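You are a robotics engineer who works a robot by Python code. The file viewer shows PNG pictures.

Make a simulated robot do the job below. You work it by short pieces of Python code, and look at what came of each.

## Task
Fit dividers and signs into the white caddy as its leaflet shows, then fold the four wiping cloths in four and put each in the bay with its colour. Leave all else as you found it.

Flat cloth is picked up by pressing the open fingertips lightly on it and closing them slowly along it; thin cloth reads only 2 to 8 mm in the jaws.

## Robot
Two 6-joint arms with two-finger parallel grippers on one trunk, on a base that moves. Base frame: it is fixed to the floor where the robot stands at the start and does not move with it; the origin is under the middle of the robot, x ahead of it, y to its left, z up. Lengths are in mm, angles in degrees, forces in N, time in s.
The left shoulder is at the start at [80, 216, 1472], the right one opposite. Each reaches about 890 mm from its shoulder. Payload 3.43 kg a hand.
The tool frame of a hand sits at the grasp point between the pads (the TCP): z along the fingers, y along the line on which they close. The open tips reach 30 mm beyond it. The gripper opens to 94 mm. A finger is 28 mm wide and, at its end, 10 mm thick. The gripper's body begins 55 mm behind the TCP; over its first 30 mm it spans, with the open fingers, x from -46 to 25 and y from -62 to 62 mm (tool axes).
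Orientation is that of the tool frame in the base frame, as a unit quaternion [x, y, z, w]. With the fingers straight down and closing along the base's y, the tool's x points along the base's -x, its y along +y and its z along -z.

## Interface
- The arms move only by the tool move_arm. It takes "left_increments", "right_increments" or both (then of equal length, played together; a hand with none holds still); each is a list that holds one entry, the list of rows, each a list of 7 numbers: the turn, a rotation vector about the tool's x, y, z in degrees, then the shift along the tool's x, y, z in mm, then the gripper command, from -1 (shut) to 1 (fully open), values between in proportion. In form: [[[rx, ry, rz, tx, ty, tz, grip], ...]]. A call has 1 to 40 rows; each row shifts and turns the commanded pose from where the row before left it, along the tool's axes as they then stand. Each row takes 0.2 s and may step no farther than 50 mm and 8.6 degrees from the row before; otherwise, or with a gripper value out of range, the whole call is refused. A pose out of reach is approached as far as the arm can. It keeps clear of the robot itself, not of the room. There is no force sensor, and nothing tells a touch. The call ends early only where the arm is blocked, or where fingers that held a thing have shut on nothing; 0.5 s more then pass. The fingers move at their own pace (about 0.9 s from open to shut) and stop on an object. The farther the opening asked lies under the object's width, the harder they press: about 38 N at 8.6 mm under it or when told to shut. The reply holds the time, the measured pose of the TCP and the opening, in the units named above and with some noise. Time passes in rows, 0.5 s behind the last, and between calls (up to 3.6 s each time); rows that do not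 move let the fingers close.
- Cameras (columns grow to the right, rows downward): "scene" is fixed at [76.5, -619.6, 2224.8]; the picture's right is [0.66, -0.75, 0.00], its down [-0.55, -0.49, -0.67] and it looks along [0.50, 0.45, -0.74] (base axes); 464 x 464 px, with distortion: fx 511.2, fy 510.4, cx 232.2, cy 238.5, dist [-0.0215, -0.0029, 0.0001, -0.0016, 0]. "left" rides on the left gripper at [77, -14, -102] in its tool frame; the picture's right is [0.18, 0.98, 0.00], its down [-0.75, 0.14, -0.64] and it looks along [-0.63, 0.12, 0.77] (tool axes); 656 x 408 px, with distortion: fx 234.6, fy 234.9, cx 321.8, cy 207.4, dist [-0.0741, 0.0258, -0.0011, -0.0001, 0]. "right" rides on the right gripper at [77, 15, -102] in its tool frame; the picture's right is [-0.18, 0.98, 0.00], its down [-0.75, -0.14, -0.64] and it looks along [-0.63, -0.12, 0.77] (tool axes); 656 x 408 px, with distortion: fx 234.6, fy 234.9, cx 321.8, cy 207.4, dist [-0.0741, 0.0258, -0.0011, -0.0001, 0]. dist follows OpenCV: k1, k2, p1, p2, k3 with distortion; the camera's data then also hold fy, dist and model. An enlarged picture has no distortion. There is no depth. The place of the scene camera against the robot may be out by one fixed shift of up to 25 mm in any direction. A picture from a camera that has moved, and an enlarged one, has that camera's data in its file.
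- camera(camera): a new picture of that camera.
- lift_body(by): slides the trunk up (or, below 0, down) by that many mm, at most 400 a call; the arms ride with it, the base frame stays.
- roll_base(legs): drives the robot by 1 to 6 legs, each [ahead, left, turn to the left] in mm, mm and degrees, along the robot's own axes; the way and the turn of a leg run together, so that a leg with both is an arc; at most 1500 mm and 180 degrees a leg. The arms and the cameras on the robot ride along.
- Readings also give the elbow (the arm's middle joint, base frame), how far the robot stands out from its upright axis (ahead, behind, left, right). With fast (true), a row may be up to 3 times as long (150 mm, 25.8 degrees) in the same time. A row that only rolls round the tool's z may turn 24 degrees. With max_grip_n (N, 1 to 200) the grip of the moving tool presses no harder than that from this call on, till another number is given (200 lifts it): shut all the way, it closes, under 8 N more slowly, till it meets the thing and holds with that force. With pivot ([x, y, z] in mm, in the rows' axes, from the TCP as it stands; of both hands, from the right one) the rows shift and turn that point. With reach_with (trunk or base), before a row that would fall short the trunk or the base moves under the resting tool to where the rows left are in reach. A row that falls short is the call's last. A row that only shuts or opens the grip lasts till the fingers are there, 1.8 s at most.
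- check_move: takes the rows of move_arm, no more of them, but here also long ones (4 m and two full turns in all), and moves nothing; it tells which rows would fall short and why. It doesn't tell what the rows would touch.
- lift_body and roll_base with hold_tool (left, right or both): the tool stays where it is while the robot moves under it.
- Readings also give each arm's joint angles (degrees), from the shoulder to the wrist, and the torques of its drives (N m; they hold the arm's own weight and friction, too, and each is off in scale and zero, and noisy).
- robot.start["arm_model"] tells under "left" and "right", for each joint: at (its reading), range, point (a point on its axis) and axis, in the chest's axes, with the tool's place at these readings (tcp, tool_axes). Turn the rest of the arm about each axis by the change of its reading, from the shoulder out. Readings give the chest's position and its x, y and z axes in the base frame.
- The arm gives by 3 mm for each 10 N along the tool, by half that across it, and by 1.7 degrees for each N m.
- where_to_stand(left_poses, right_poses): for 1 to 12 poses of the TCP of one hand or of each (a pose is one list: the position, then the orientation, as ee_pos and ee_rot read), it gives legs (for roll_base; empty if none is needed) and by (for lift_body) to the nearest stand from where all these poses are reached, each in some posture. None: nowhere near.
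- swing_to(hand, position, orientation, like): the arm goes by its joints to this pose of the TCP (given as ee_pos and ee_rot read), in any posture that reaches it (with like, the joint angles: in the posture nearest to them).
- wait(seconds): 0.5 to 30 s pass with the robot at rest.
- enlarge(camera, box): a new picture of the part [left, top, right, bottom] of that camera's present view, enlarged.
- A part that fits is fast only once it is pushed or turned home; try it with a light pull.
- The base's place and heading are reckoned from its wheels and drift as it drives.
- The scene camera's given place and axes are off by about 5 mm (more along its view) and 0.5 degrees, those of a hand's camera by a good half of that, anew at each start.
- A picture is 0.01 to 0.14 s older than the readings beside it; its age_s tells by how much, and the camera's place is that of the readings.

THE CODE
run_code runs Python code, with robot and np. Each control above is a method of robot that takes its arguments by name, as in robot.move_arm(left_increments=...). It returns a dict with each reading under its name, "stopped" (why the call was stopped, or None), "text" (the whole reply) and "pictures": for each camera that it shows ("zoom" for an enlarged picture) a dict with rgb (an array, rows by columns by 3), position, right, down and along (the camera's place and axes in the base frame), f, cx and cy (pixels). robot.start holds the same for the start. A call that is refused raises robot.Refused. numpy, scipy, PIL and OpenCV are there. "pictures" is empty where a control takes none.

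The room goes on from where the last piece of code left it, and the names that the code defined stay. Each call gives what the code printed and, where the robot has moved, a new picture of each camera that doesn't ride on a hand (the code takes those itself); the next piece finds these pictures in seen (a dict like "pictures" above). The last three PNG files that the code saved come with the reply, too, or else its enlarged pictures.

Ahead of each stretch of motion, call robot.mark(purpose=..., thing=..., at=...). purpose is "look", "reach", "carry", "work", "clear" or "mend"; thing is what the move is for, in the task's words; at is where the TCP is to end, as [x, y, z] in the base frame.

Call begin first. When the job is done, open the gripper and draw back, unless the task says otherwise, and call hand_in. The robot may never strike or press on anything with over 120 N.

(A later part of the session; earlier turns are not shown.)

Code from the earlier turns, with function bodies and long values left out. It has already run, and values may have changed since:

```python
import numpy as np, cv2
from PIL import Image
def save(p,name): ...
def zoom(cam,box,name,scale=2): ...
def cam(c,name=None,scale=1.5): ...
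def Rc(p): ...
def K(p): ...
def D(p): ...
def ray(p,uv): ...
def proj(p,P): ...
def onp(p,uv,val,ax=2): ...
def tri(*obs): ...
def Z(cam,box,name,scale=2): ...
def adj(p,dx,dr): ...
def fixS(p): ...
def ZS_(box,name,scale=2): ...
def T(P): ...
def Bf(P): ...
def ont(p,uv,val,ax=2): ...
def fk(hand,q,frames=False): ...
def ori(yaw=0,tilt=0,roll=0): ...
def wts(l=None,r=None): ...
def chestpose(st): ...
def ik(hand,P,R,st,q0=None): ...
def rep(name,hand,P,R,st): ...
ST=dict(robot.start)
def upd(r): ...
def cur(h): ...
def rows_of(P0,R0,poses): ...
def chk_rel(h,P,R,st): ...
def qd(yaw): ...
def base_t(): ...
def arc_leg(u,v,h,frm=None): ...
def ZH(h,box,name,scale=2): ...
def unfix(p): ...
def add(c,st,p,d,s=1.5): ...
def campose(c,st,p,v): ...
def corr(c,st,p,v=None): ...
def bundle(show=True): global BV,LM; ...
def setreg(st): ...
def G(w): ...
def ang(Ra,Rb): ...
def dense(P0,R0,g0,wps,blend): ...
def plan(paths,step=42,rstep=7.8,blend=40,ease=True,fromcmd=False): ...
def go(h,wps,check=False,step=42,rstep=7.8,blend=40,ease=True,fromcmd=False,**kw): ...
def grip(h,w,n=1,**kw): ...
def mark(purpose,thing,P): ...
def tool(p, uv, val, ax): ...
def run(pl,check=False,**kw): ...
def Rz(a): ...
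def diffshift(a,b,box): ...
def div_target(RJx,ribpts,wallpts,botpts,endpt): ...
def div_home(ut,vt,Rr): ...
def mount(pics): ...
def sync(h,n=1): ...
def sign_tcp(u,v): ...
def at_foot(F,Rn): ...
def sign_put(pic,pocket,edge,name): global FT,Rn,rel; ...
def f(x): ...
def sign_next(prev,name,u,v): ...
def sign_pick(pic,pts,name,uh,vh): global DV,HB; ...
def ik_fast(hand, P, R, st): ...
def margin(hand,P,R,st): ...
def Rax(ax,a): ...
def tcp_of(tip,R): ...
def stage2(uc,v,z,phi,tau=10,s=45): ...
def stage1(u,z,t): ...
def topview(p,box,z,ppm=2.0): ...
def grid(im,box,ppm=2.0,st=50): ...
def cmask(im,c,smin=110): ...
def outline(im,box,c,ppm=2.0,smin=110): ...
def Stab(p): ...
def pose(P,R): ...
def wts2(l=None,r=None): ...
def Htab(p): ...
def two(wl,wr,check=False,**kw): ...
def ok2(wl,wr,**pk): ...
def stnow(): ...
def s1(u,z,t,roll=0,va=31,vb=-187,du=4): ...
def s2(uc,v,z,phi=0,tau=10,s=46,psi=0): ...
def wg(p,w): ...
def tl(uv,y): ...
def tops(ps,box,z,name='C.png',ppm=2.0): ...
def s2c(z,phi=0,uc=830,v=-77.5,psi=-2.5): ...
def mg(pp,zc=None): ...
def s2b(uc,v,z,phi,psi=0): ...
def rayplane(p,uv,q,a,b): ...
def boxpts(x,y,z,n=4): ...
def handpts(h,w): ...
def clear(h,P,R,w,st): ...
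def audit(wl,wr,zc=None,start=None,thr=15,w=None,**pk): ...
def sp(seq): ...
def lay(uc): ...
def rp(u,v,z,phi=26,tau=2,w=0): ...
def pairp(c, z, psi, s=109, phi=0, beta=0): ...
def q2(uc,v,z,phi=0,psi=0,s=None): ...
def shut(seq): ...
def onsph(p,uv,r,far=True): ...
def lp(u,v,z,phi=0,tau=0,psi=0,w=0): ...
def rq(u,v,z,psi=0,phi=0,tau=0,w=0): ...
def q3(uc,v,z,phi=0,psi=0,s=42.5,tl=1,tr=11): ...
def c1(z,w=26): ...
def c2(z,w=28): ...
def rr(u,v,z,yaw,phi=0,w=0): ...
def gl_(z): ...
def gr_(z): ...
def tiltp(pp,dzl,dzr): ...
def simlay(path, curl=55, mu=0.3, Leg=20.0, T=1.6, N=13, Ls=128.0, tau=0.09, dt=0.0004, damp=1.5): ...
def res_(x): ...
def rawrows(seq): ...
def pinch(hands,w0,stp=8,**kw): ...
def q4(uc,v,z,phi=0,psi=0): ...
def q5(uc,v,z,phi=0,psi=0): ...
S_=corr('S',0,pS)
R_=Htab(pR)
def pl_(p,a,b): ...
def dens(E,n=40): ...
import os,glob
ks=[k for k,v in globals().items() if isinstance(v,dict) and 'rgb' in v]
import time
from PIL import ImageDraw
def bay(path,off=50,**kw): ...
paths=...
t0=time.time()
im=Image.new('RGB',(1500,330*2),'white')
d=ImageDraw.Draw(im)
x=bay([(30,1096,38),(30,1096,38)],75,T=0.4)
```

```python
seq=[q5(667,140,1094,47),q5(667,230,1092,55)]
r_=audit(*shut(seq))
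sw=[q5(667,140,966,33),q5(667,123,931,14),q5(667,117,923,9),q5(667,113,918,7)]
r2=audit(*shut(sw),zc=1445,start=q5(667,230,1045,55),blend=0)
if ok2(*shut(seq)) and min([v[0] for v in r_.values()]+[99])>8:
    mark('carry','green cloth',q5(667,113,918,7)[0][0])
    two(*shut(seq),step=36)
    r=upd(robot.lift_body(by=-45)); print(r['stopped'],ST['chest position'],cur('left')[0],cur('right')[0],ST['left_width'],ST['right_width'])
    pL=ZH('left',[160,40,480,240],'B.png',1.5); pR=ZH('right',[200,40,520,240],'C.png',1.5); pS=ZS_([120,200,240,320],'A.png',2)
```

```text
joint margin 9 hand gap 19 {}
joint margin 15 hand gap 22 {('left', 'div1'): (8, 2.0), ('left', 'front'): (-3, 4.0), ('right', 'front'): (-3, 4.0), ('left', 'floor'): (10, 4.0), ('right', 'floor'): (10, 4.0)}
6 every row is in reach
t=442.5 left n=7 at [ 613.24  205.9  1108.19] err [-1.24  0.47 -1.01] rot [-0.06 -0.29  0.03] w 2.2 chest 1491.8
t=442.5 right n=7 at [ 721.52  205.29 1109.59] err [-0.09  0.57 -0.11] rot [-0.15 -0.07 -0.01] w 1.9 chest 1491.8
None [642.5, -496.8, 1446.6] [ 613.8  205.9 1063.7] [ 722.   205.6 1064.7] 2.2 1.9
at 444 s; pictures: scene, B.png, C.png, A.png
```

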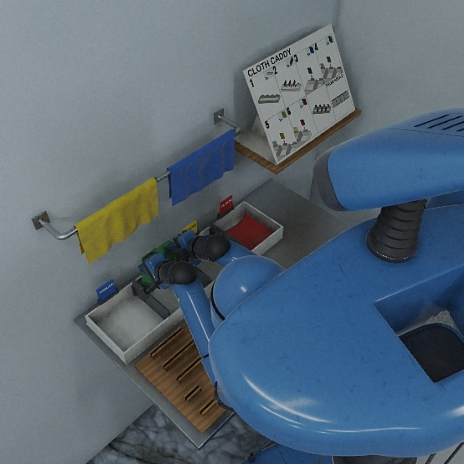

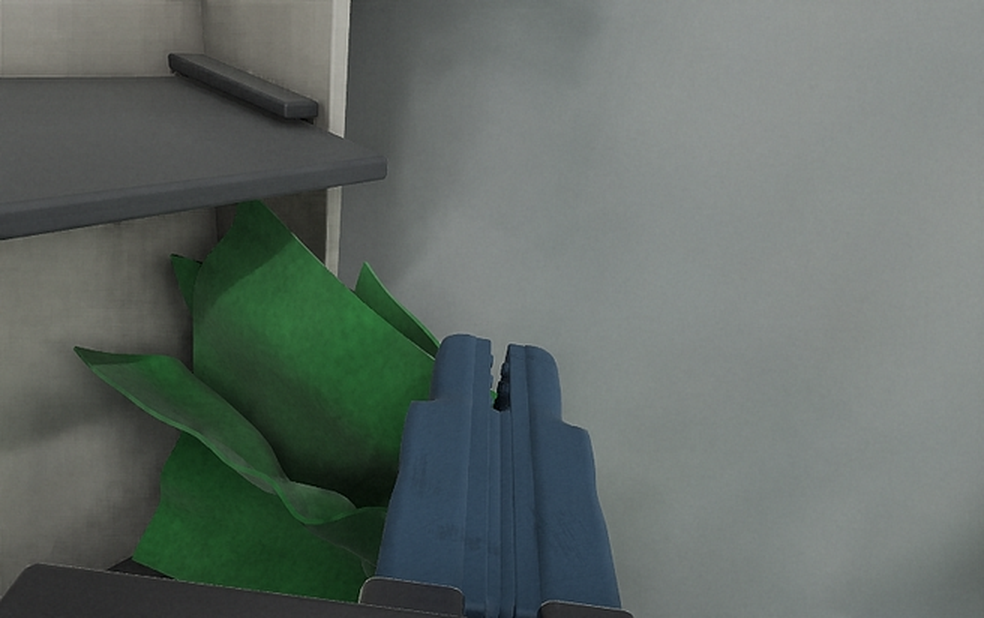

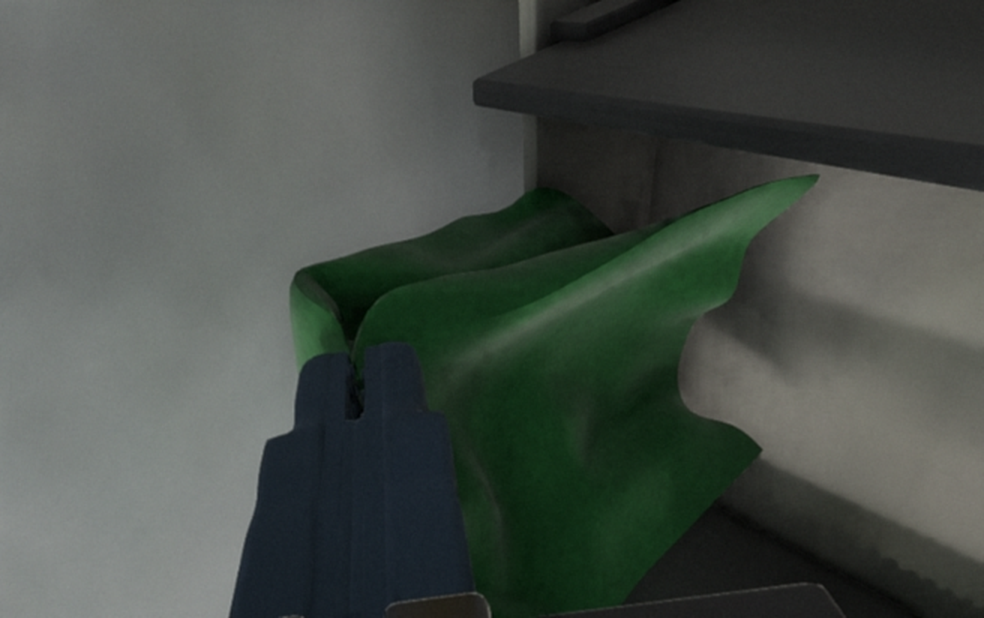

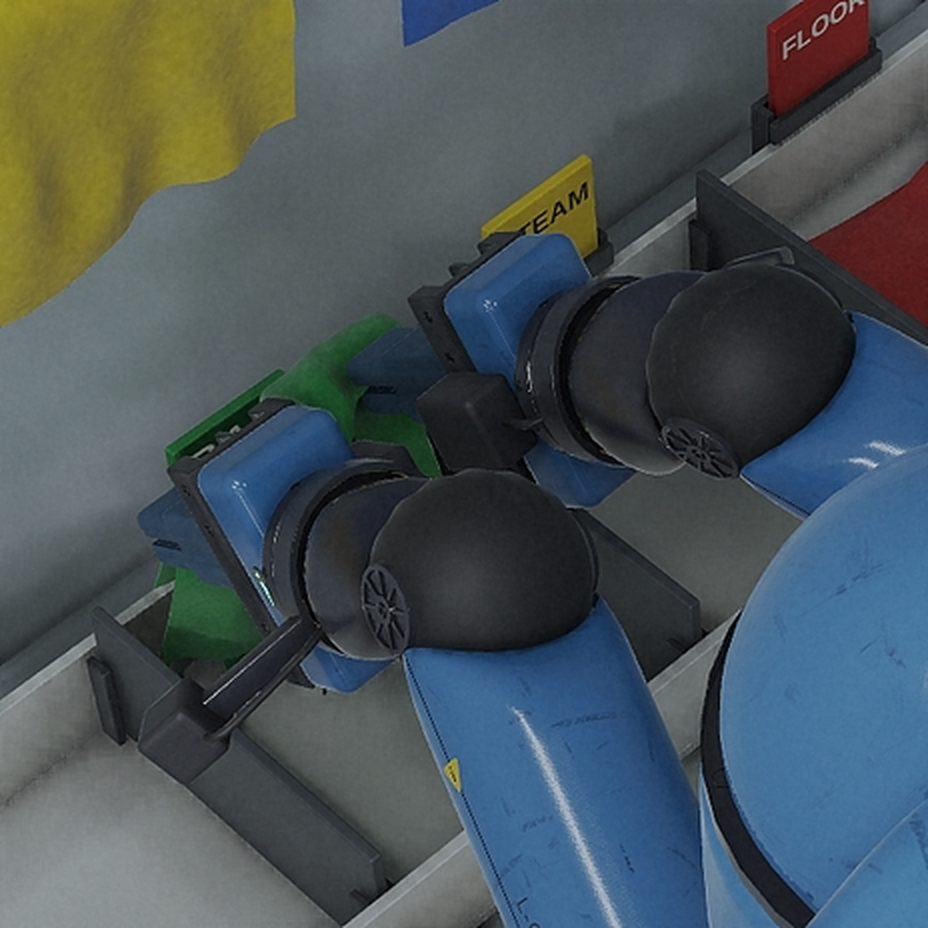

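```python
S_=corr('S',0,pS); L_=Htab(pL); R_=Htab(pR)
print('near outer',tri((L_,(75,348)),(R_,(762,450))),'spine',tri((L_,(133,558)),(R_,(819,175))))
print('near inner',tri((L_,(252,200)),(S_,(161,660))))
sw=[q5(667,140,968,32),q5(667,126,932,13),q5(667,123,923,8),q5(667,122,918,6)]
r2=audit(*shut(sw),blend=0)
rr_=rawrows(sw); print(np.round(rr_['left_increments'][0],1)); print(robot.check_move(**rr_)['text'])
```

```text
near outer (array([646.7, 200.8, 928.7]), [0.2, 0.2]) spine (array([730.7, 203.5, 930.7]), [0.1, 0.1])
near inner (array([604.8, 245.6, 950.8]), [0.7, 0.7])
joint margin 12 hand gap 22 {('left', 'div1'): (8, 2.0), ('left', 'front'): (7, 4.0), ('right', 'front'): (7, 4.0), ('left', 'floor'): (10, 4.0), ('right', 'floor'): (10, 4.0)}
[[  22.9    0.2   -0.2   -0.7 -104.5  -26.6   -1. ]
 [  19.     0.    -0.3    0.4  -21.2   24.7   -1. ]
 [   5.     0.    -0.1    0.1   -2.3    8.2   -1. ]
 [   2.     0.    -0.     0.1   -0.6    4.8   -1. ]]
every row is in reach
at 444 s; pictures: scene
```

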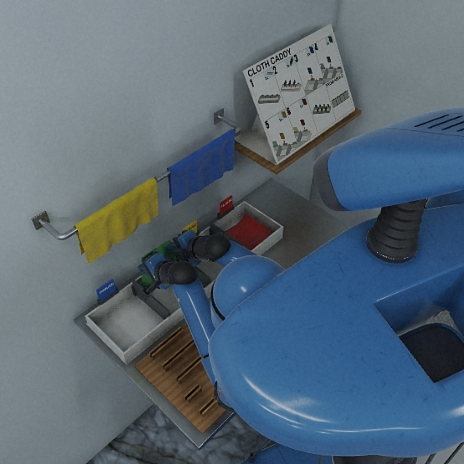

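```python
t0=time.time()
for Leg,off,curl in((32,85,55),(32,70,90),(40,70,55)):
    x=bay([(230,1047,55)]*2,off,T=0.3,Leg=Leg,curl=curl,dt=2.5e-4); print(Leg,off,curl,x[[4,8,11,13]].round().tolist())
print(time.time()-t0)
```

```text
32 85 55 [[224.0, 1011.0], [224.0, 974.0], [224.0, 946.0], [214.0, 931.0]]
32 70 90 [[227.0, 1010.0], [228.0, 973.0], [229.0, 946.0], [214.0, 936.0]]
40 70 55 [[226.0, 1010.0], [226.0, 973.0], [225.0, 946.0], [214.0, 932.0]]
3.9624345302581787
at 444 s; pictures: none, as the robot has not moved
```

```python
t0=time.time()
kw=dict(Leg=48,curl=55,dt=1.5e-4)
x=bay([(230,1047,55)]*2,90,T=0.3,**kw); print(x[[4,8,11,13]].round().tolist())
paths={'a':[(230,1047,55),(140,968,32),(126,932,13),(122,918,6)],
 'b':[(230,1047,55),(130,990,45),(124,940,22),(122,918,6)],
 'c':[(230,1047,55),(115,985,52),(122,945,28),(122,918,6)],
 'd':[(230,1047,55),(115,965,52),(122,940,28),(122,918,6)],
 'e':[(230,1047,55),(240,1040,57),(120,975,52),(122,940,28),(122,918,6)]}
im=Image.new('RGB',(1500,330),'white'); d=ImageDraw.Draw(im)
for i,(k,p) in enumerate(paths.items()):
    for mu,c in((0.15,'red'),(0.35,'blue')):
        x=bay(p,90,mu=mu,T=0.2*len(p)+0.2,**kw)
        d.line([(i*300+(a-40)*1.3,300-(b-900)*1.3) for a,b in x],fill=c,width=2); print(k,mu,x[-1].round(),round(x[:,0].max()))
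    d.text((i*300+10,10),k,fill='black')
im.save('A.png'); print(time.time()-t0)
```

```text
[[218.0, 1012.0], [214.0, 975.0], [211.0, 948.0], [198.0, 935.0]]
a 0.15 [  9. 923.] 122
a 0.35 [210. 907.] 210
b 0.15 [  6. 917.] 122
b 0.35 [198. 907.] 198
c 0.15 [207. 907.] 207
c 0.35 [196. 907.] 196
d 0.15 [216. 907.] 216
d 0.35 [203. 907.] 203
e 0.15 [211. 907.] 211
e 0.35 [204. 907.] 204
28.76939630508423
at 444 s; pictures: A.png
```

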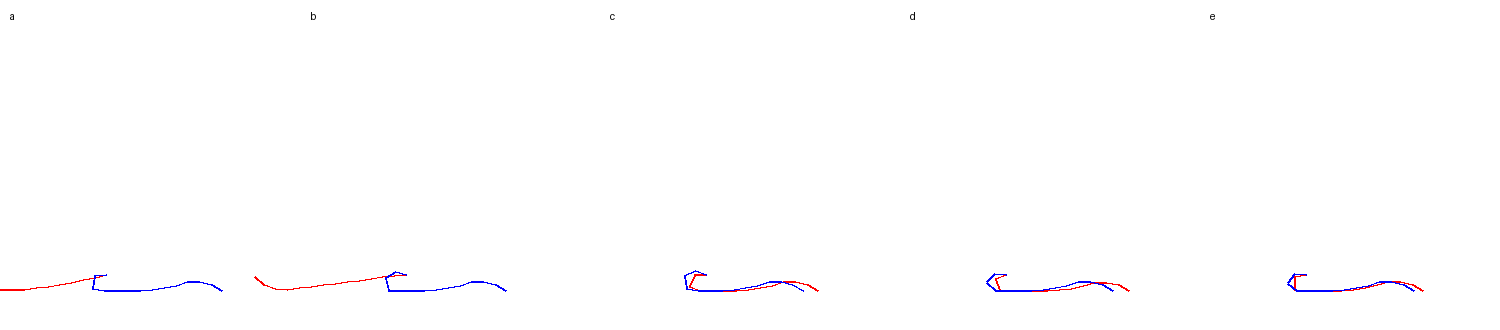

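```python
sw=[q5(667,118,978,51),q5(667,126,945,28),q5(667,124,926,12),q5(667,122,918,6)]
r2=audit(*shut(sw),blend=0)
rr_=rawrows(sw); print(np.round(rr_['left_increments'][0],1)); t=robot.check_move(**rr_)['text']; print(t)
if 'would fall short' not in t and min(v[0] for v in r2.values())>=5:
    r=upd(robot.move_arm(**rr_,fast=True)); print(r['stopped'],ST['clock'],cur('left')[0],cur('right')[0],ST['left_width'],ST['right_width'])
    pL=ZH('left',[160,60,560,310],'B.png',1.6); pR=ZH('right',[100,60,500,310],'C.png',1.6); pS=ZS_([120,220,240,340],'A.png',2)
```

```text
joint margin 12 hand gap 22 {('left', 'div1'): (8, 2.5), ('left', 'front'): (3, 2.2), ('right', 'front'): (3, 2.4), ('left', 'floor'): (10, 4.0), ('right', 'floor'): (10, 4.0)}
[[   3.9    0.2    0.2   -1.2 -118.6  -52.7   -1. ]
 [  23.     0.    -0.4    0.5   -8.9   29.4   -1. ]
 [  16.     0.    -0.3    0.3   -2.4   17.    -1. ]
 [   6.     0.    -0.1    0.1   -0.5    7.6   -1. ]]
every row is in reach
at 444 s; pictures: scene
```

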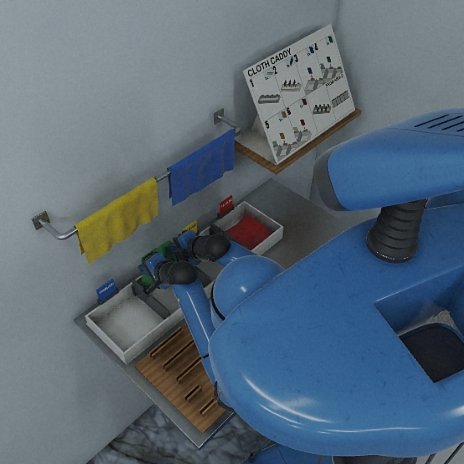

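```python
sw=[q5(667,120,980,51),q5(667,132,947,27),q5(667,128,927,11),q5(667,123,918,6)]
r2=audit(*shut(sw),blend=0)
rr_=rawrows(sw); t=robot.check_move(**rr_)['text']; print(t)
if 'would fall short' not in t and min(v[0] for v in r2.values())>=6:
    r=upd(robot.move_arm(**rr_,fast=True)); print(r['stopped'],ST['clock'],cur('left')[0],cur('right')[0],ST['left_width'],ST['right_width'])
    pL=ZH('left',[160,60,560,310],'B.png',1.6); pR=ZH('right',[100,60,500,310],'C.png',1.6); pS=ZS_([120,220,240,340],'A.png',2)
```

```text
joint margin 11 hand gap 22 {('left', 'div1'): (8, 2.6), ('left', 'front'): (8, 4.0), ('right', 'front'): (8, 4.0), ('left', 'floor'): (10, 4.0), ('right', 'floor'): (10, 4.0)}
every row is in reach
None 445.7 [614.3 120.6 947.2] [722.1 119.7 949.6] 2.2 1.9
at 446 s; pictures: scene, B.png, C.png, A.png
```

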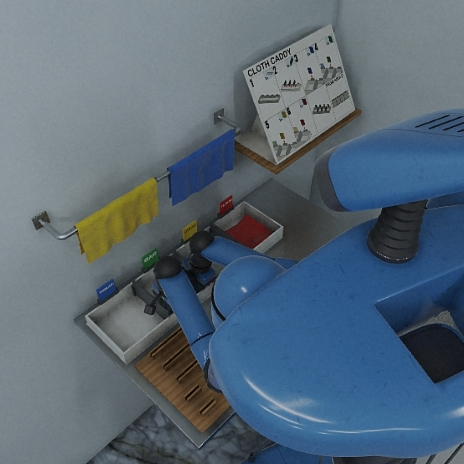

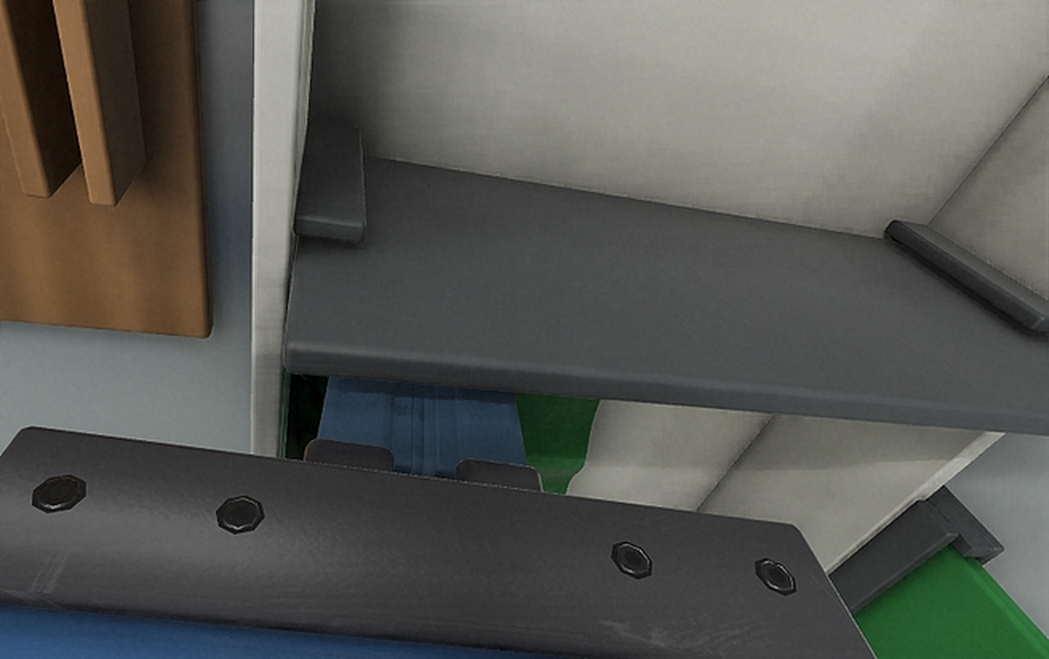

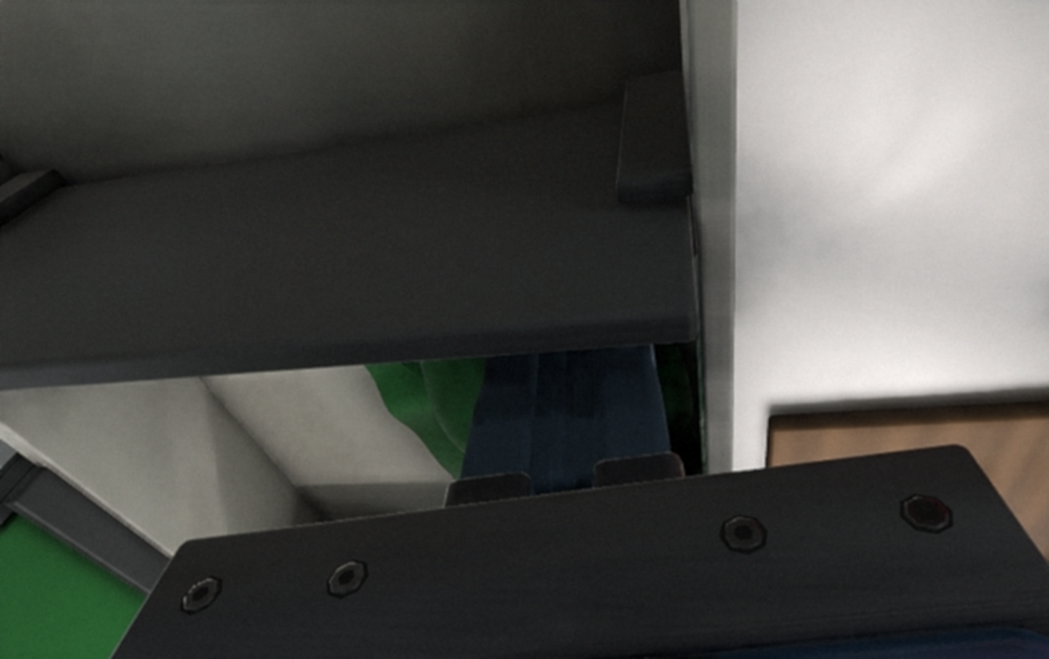

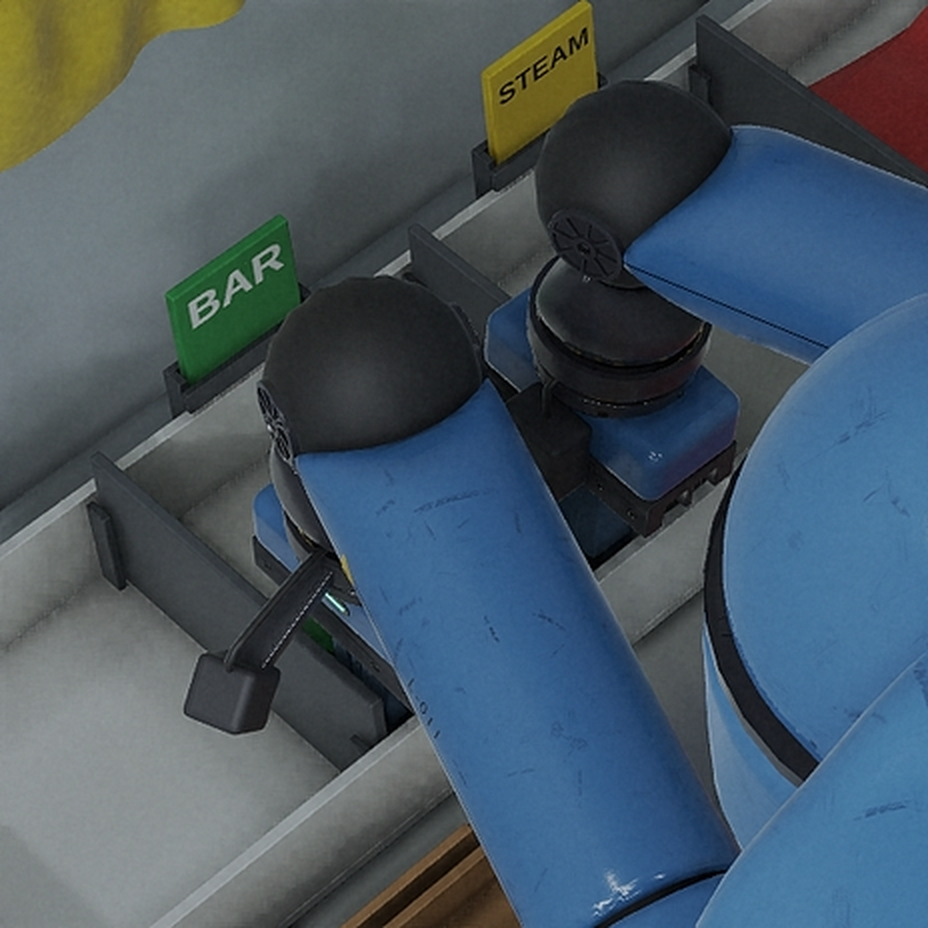

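```python
L_=Htab(pL); R_=Htab(pR)
for z in (908,920):
    print(z,[onp(L_,q,z).round() for q in((600,402),(585,465),(567,492))],[onp(R_,q,z).round() for q in((365,366),(390,410),(458,478),(422,363),(462,450))])
def bright(p,name,g=0.5):
    Image.fromarray((255*(p['rgb']/255.)**g).astype(np.uint8)).save(name)
p1=ZH('left',[250,180,400,270],None,1.6); bright(p1,'A.png'); p2=ZH('right',[250,170,400,260],None,1.6); bright(p2,'B.png')
```

```text
908 [array([656., 196., 908.]), array([688., 203., 908.]), array([704., 202., 908.])] [array([689., 201., 908.]), array([668., 202., 908.]), array([626., 191., 908.]), array([689., 181., 908.]), array([643., 183., 908.])]
920 [array([645., 187., 920.]), array([674., 194., 920.]), array([689., 192., 920.])] [array([700., 192., 920.]), array([680., 192., 920.]), array([642., 182., 920.]), array([699., 173., 920.]), array([658., 175., 920.])]
at 446 s; pictures: A.png, B.png
```

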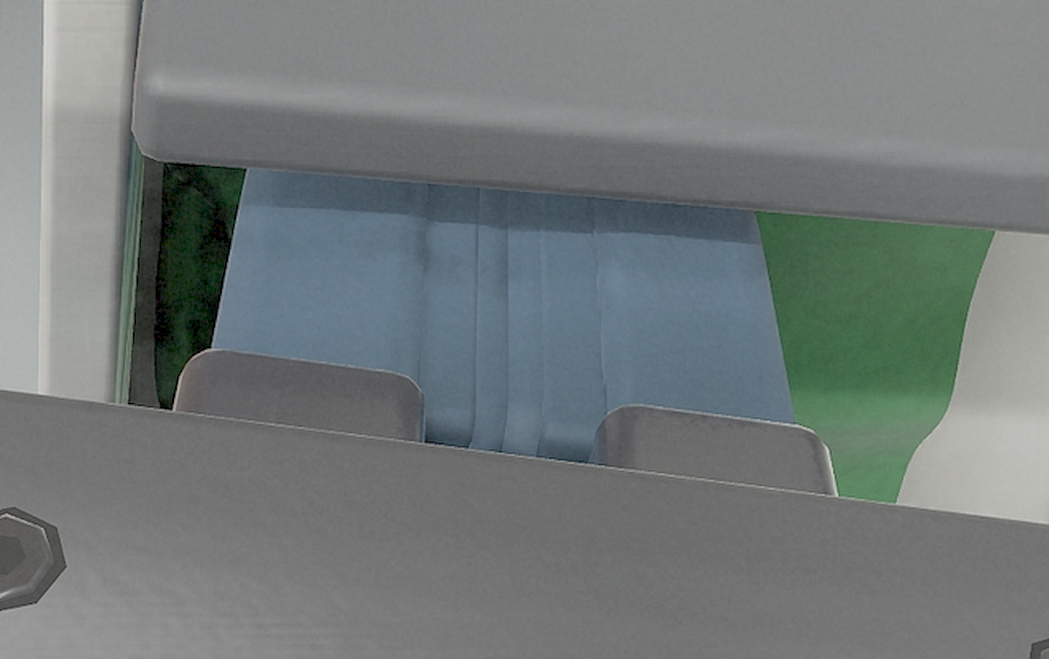

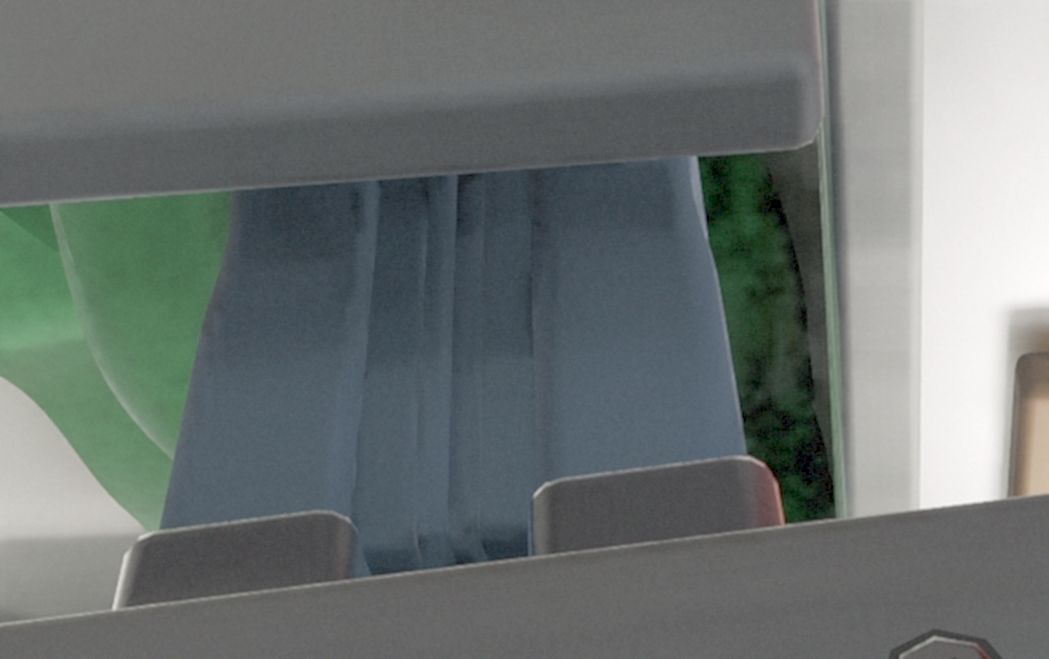

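```python
seq=[q5(667,145,956,26),q5(667,205,982,42)]
r2=audit(*shut(seq))
if ok2(*shut(seq),step=30) and min(v[0] for v in r2.values())>=6:
    mark('mend','green cloth',seq[-1][0][0])
    two(*shut(seq),step=30)
    pL=ZH('left',[160,90,480,290],'B.png',1.6); pR=ZH('right',[180,90,500,290],'C.png',1.6); pS=ZS_([120,230,220,330],'A.png',2)
```

```text
joint margin 11 hand gap 22 {('left', 'front'): (9, 0.0), ('left', 'floor'): (10, 0.0), ('left', 'div1'): (8, 0.0), ('right', 'front'): (8, 0.0), ('right', 'floor'): (11, 0.0), ('right', 'div2'): (14, 0.0)}
6 every row is in reach
t=447.8 left n=6 at [ 614.46  184.64 1004.19] err [-0.02 -0.29 -0.1 ] rot [0.   0.14 0.14] w 1.9 chest 1446.6
t=447.8 right n=6 at [ 722.04  183.99 1004.69] err [ 0.43 -0.36 -0.24] rot [-0.11 -0.07  0.09] w 1.9 chest 1446.6
at 449 s; pictures: scene, B.png, C.png, A.png
```

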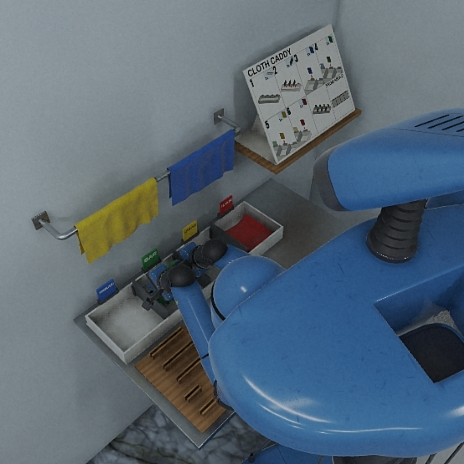

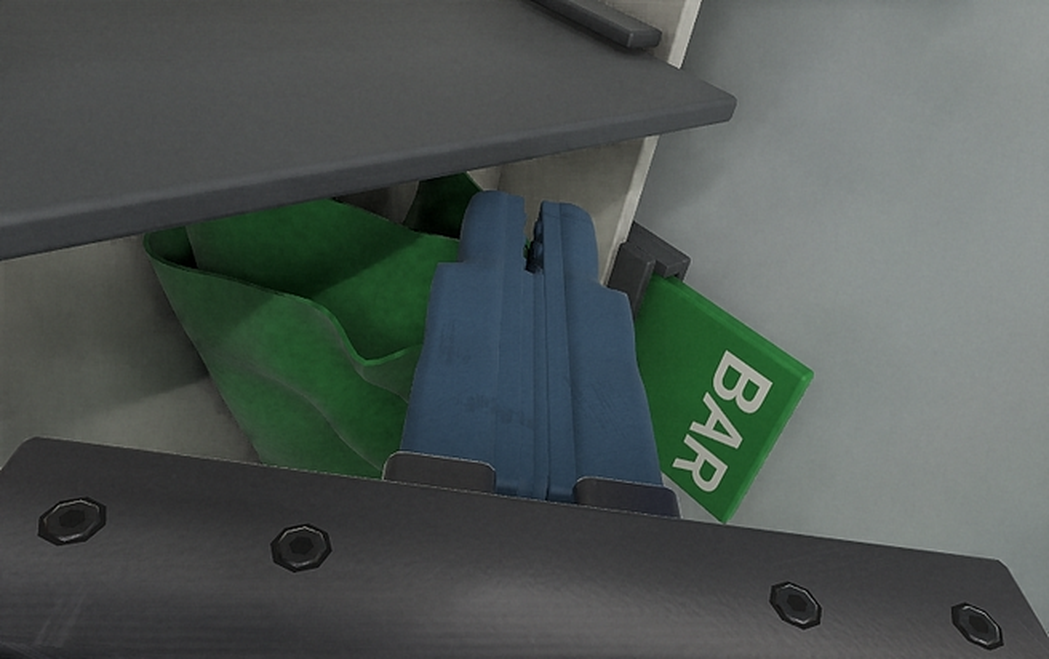

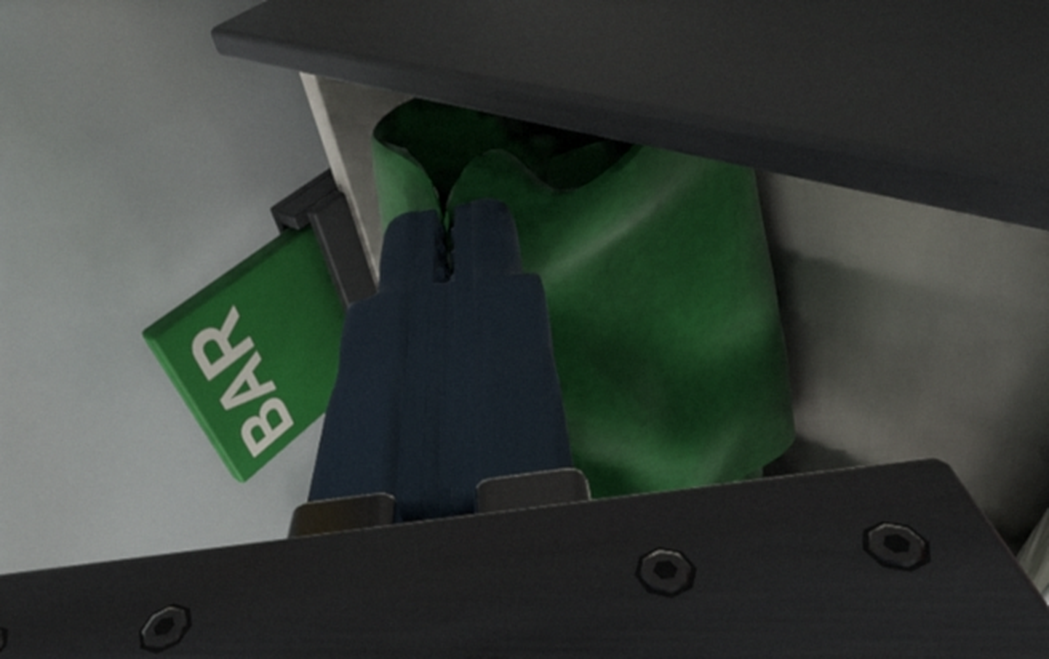

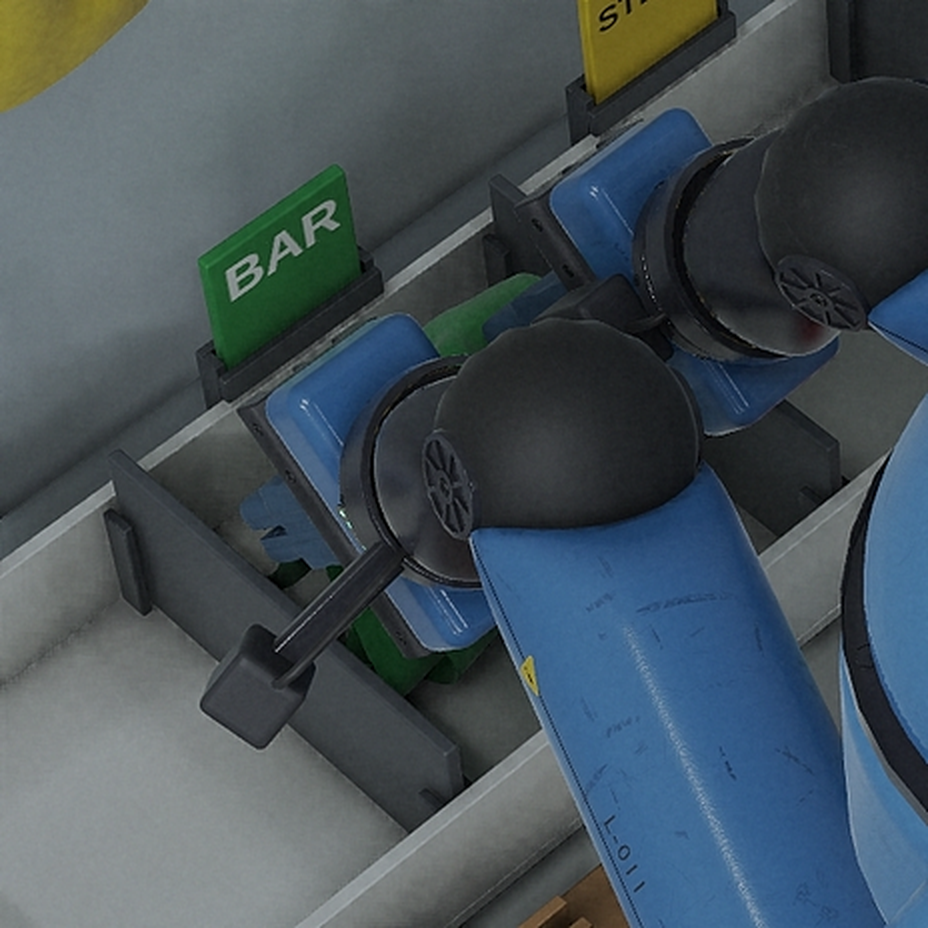

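```python
L_=Htab(pL); R_=Htab(pR)
print('bend',tri((L_,(145,243)),(R_,(793,440))),[onp(R_,q,912).round() for q in((755,170),(775,300),(793,430))])
t0=time.time()
pre=[(230,1047,55),(120,980,51),(132,947,27),(128,927,11),(123,918,6),(123,918,6),(145,956,26),(175,970,35),(205,982,42),(205,982,42)]
post=[(215,995,48),(190,978,40),(165,956,28),(142,935,16),(123,918,6)]
im=Image.new('RGB',(1500,660),'white'); d=ImageDraw.Draw(im)
for i,top in enumerate([None,(252,1000,58),(252,1012,58),(252,1022,58),(252,1035,58)]):
  for j,(kw,off) in enumerate(((dict(Leg=22,curl=55),75),(dict(Leg=34,curl=55,dt=2.5e-4),90))):
    for mu,c in((0.3,'red'),(0.7,'blue')):
        p=pre if top is None else pre+[(230,(982+top[1])/2,50),top,top,(235,top[1]-6,54)]+post
        x=bay(p,off,mu=mu,T=0.2*len(p)+0.1,**kw)
        d.line([(i*300+(a-40)*1.3,j*330+300-(b-900)*1.3) for a,b in x],fill=c,width=2); print(top,j,mu,x[-1].round(),round(x[:,0].min()))
im.save('A.png'); print(time.time()-t0)
```

```text
bend (array([632.9, 152. , 918.3]), [0.4, 0.4]) [array([710., 174., 912.]), array([674., 165., 912.]), array([629., 155., 912.])]
None 0 0.3 [261. 907.] 201
None 0 0.7 [198. 907.] 161
None 1 0.3 [266. 907.] 198
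None 1 0.7 [202. 907.] 161
(252, 1000, 58) 0 0.3 [236. 907.] 125
(252, 1000, 58) 0 0.7 [229. 907.] 120
(252, 1000, 58) 1 0.3 [233. 907.] 124
(252, 1000, 58) 1 0.7 [227. 907.] 119
(252, 1012, 58) 0 0.3 [236. 907.] 125
(252, 1012, 58) 0 0.7 [238. 907.] 125
(252, 1012, 58) 1 0.3 [233. 907.] 124
(252, 1012, 58) 1 0.7 [235. 907.] 125
(252, 1022, 58) 0 0.3 [236. 907.] 125
(252, 1022, 58) 0 0.7 [238. 907.] 125
(252, 1022, 58) 1 0.3 [233. 907.] 124
(252, 1022, 58) 1 0.7 [235. 907.] 125
(252, 1035, 58) 0 0.3 [236. 907.] 125
(252, 1035, 58) 0 0.7 [224. 907.] 117
(252, 1035, 58) 1 0.3 [233. 907.] 124
(252, 1035, 58) 1 0.7 [219. 907.] 116
56.44496035575867
at 449 s; pictures: A.png
```

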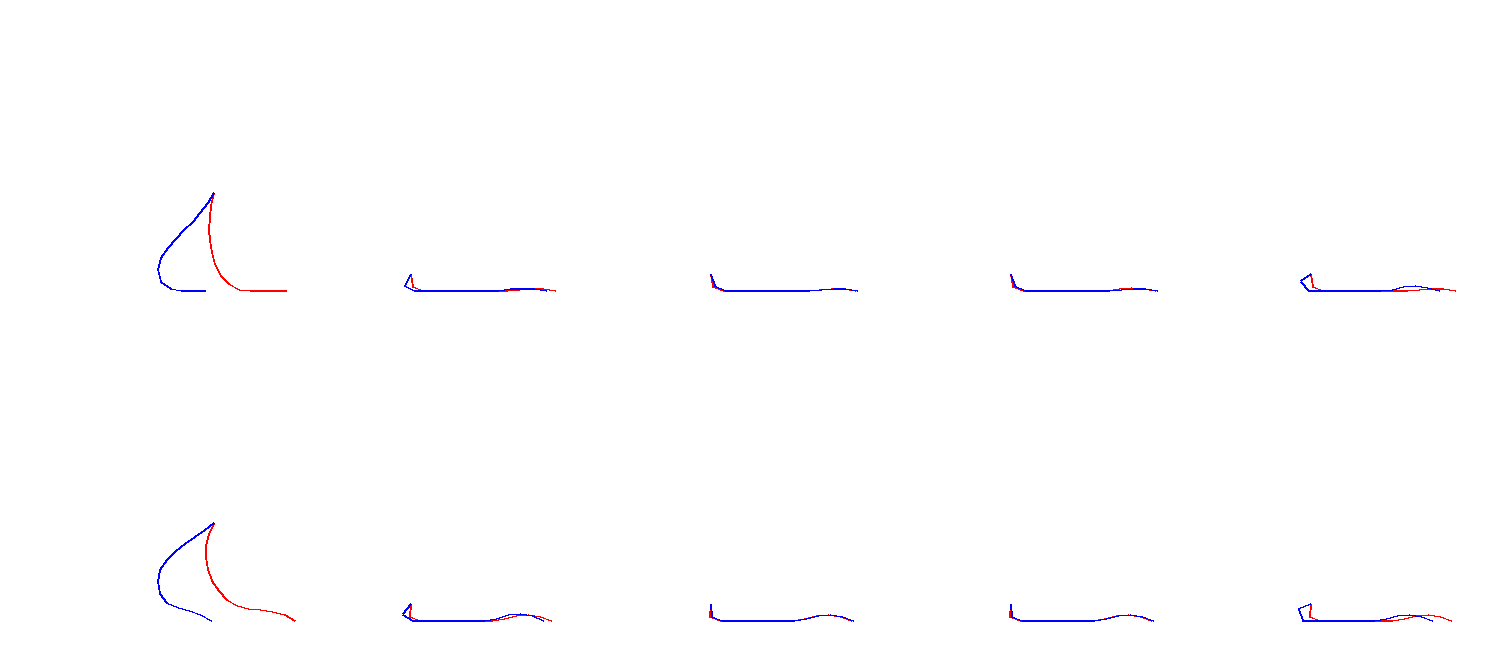

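```python
seq=[q5(667,249,1010,57)]
r2=audit(*shut(seq))
if ok2(*shut(seq),step=26) and min([v[0] for v in r2.values()]+[99])>=6:
    two(*shut(seq),step=26)
    pL=ZH('left',[110,90,430,290],'B.png',1.6); pR=ZH('right',[230,90,550,290],'C.png',1.6); pS=ZS_([120,230,220,330],'A.png',2)
```

```text
joint margin 28 hand gap 22 {('left', 'div1'): (9, 0.0), ('right', 'sign2'): (14, 1.0)}
3 every row is in reach
t=450.2 left n=3 at [ 614.23  223.28 1026.89] err [-0.25 -0.57  0.56] rot [ 0.04  0.02 -0.47] w 1.9 chest 1446.6
t=450.2 right n=3 at [ 721.18  223.1  1025.99] err [-0.43 -0.02 -0.82] rot [ 0.06 -0.08 -0.27] w 1.9 chest 1446.6
at 450 s; pictures: scene, B.png, C.png, A.png
```

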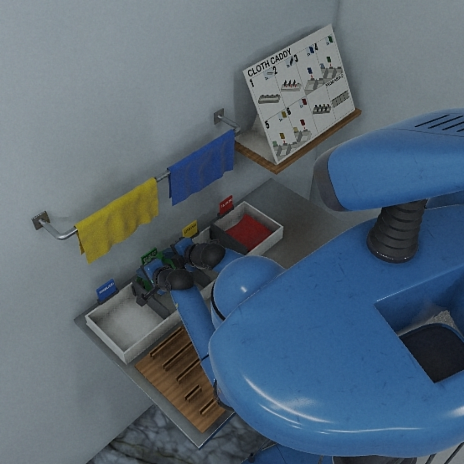

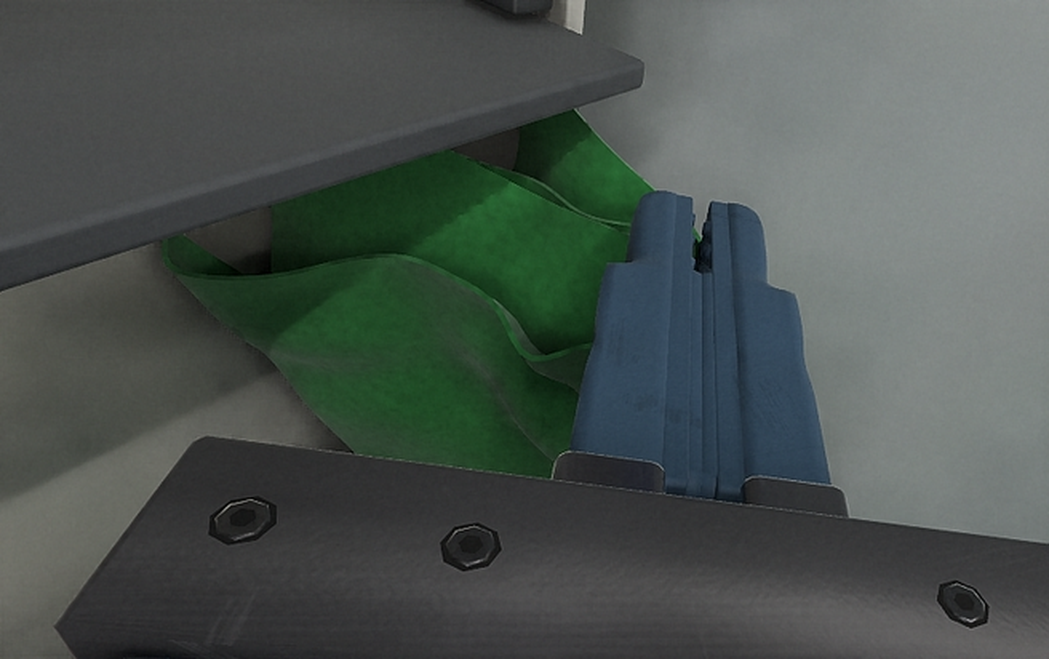

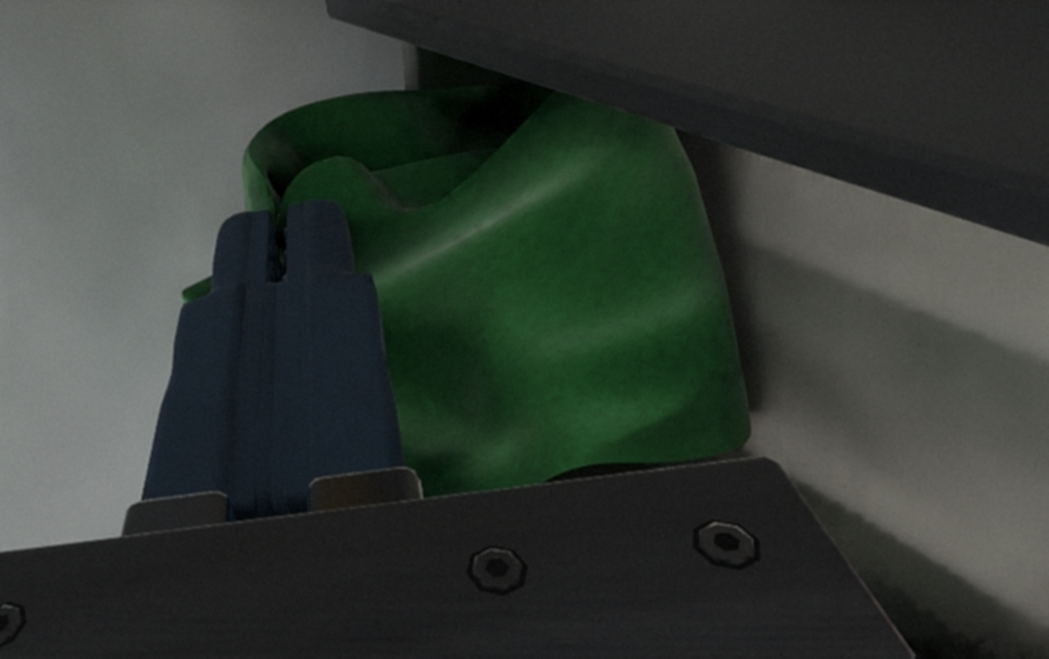

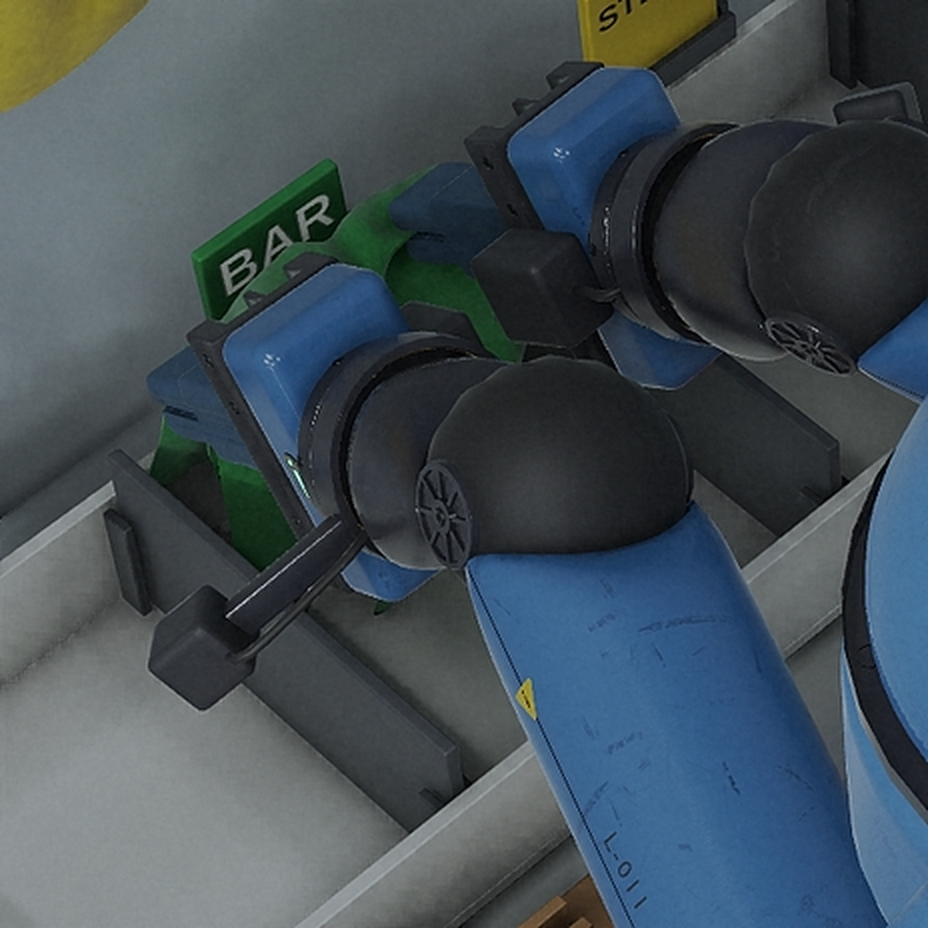

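```python
L_=Htab(pL); R_=Htab(pR)
print('bend',tri((L_,(163,250)),(R_,(750,440))),[onp(R_,q,912).round() for q in((680,140),(720,280),(748,410))])
seq=[q5(667,222,996,49),q5(667,190,976,39),q5(667,160,952,26),q5(667,123,918,6)]
r2=audit(*shut(seq))
if ok2(*shut(seq),step=26) and min([v[0] for v in r2.values()]+[99])>=6:
    mark('carry','green cloth',seq[-1][0][0])
    two(*shut(seq),step=26)
    pL=ZH('left',[250,150,470,290],None,1.6); pR=ZH('right',[190,150,410,290],None,1.6); bright(pL,'B.png',.6); bright(pR,'C.png',.6); pS=ZS_([120,230,220,330],'A.png',2)
```

```text
bend (array([636. , 192.3, 914.8]), [0.0, 0.0]) [array([710., 230., 912.]), array([678., 213., 912.]), array([643., 196., 912.])]
joint margin 11 hand gap 22 {('right', 'sign2'): (14, 0.0), ('left', 'div1'): (8, 3.5), ('left', 'front'): (8, 4.0), ('right', 'front'): (8, 4.0), ('left', 'floor'): (10, 4.0), ('right', 'floor'): (10, 4.0)}
8 every row is in reach
t=452.3 left n=8 at [614.85 120.07 947.99] err [0.38 0.2  0.16] rot [-0.12 -0.23  0.18] w 1.9 chest 1446.6
t=452.3 right n=8 at [721.87 120.69 949.89] err [0.25 0.92 1.2 ] rot [-0.04 -0.02  0.11] w 1.9 chest 1446.6
at 452 s; pictures: scene, B.png, C.png, A.png
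```

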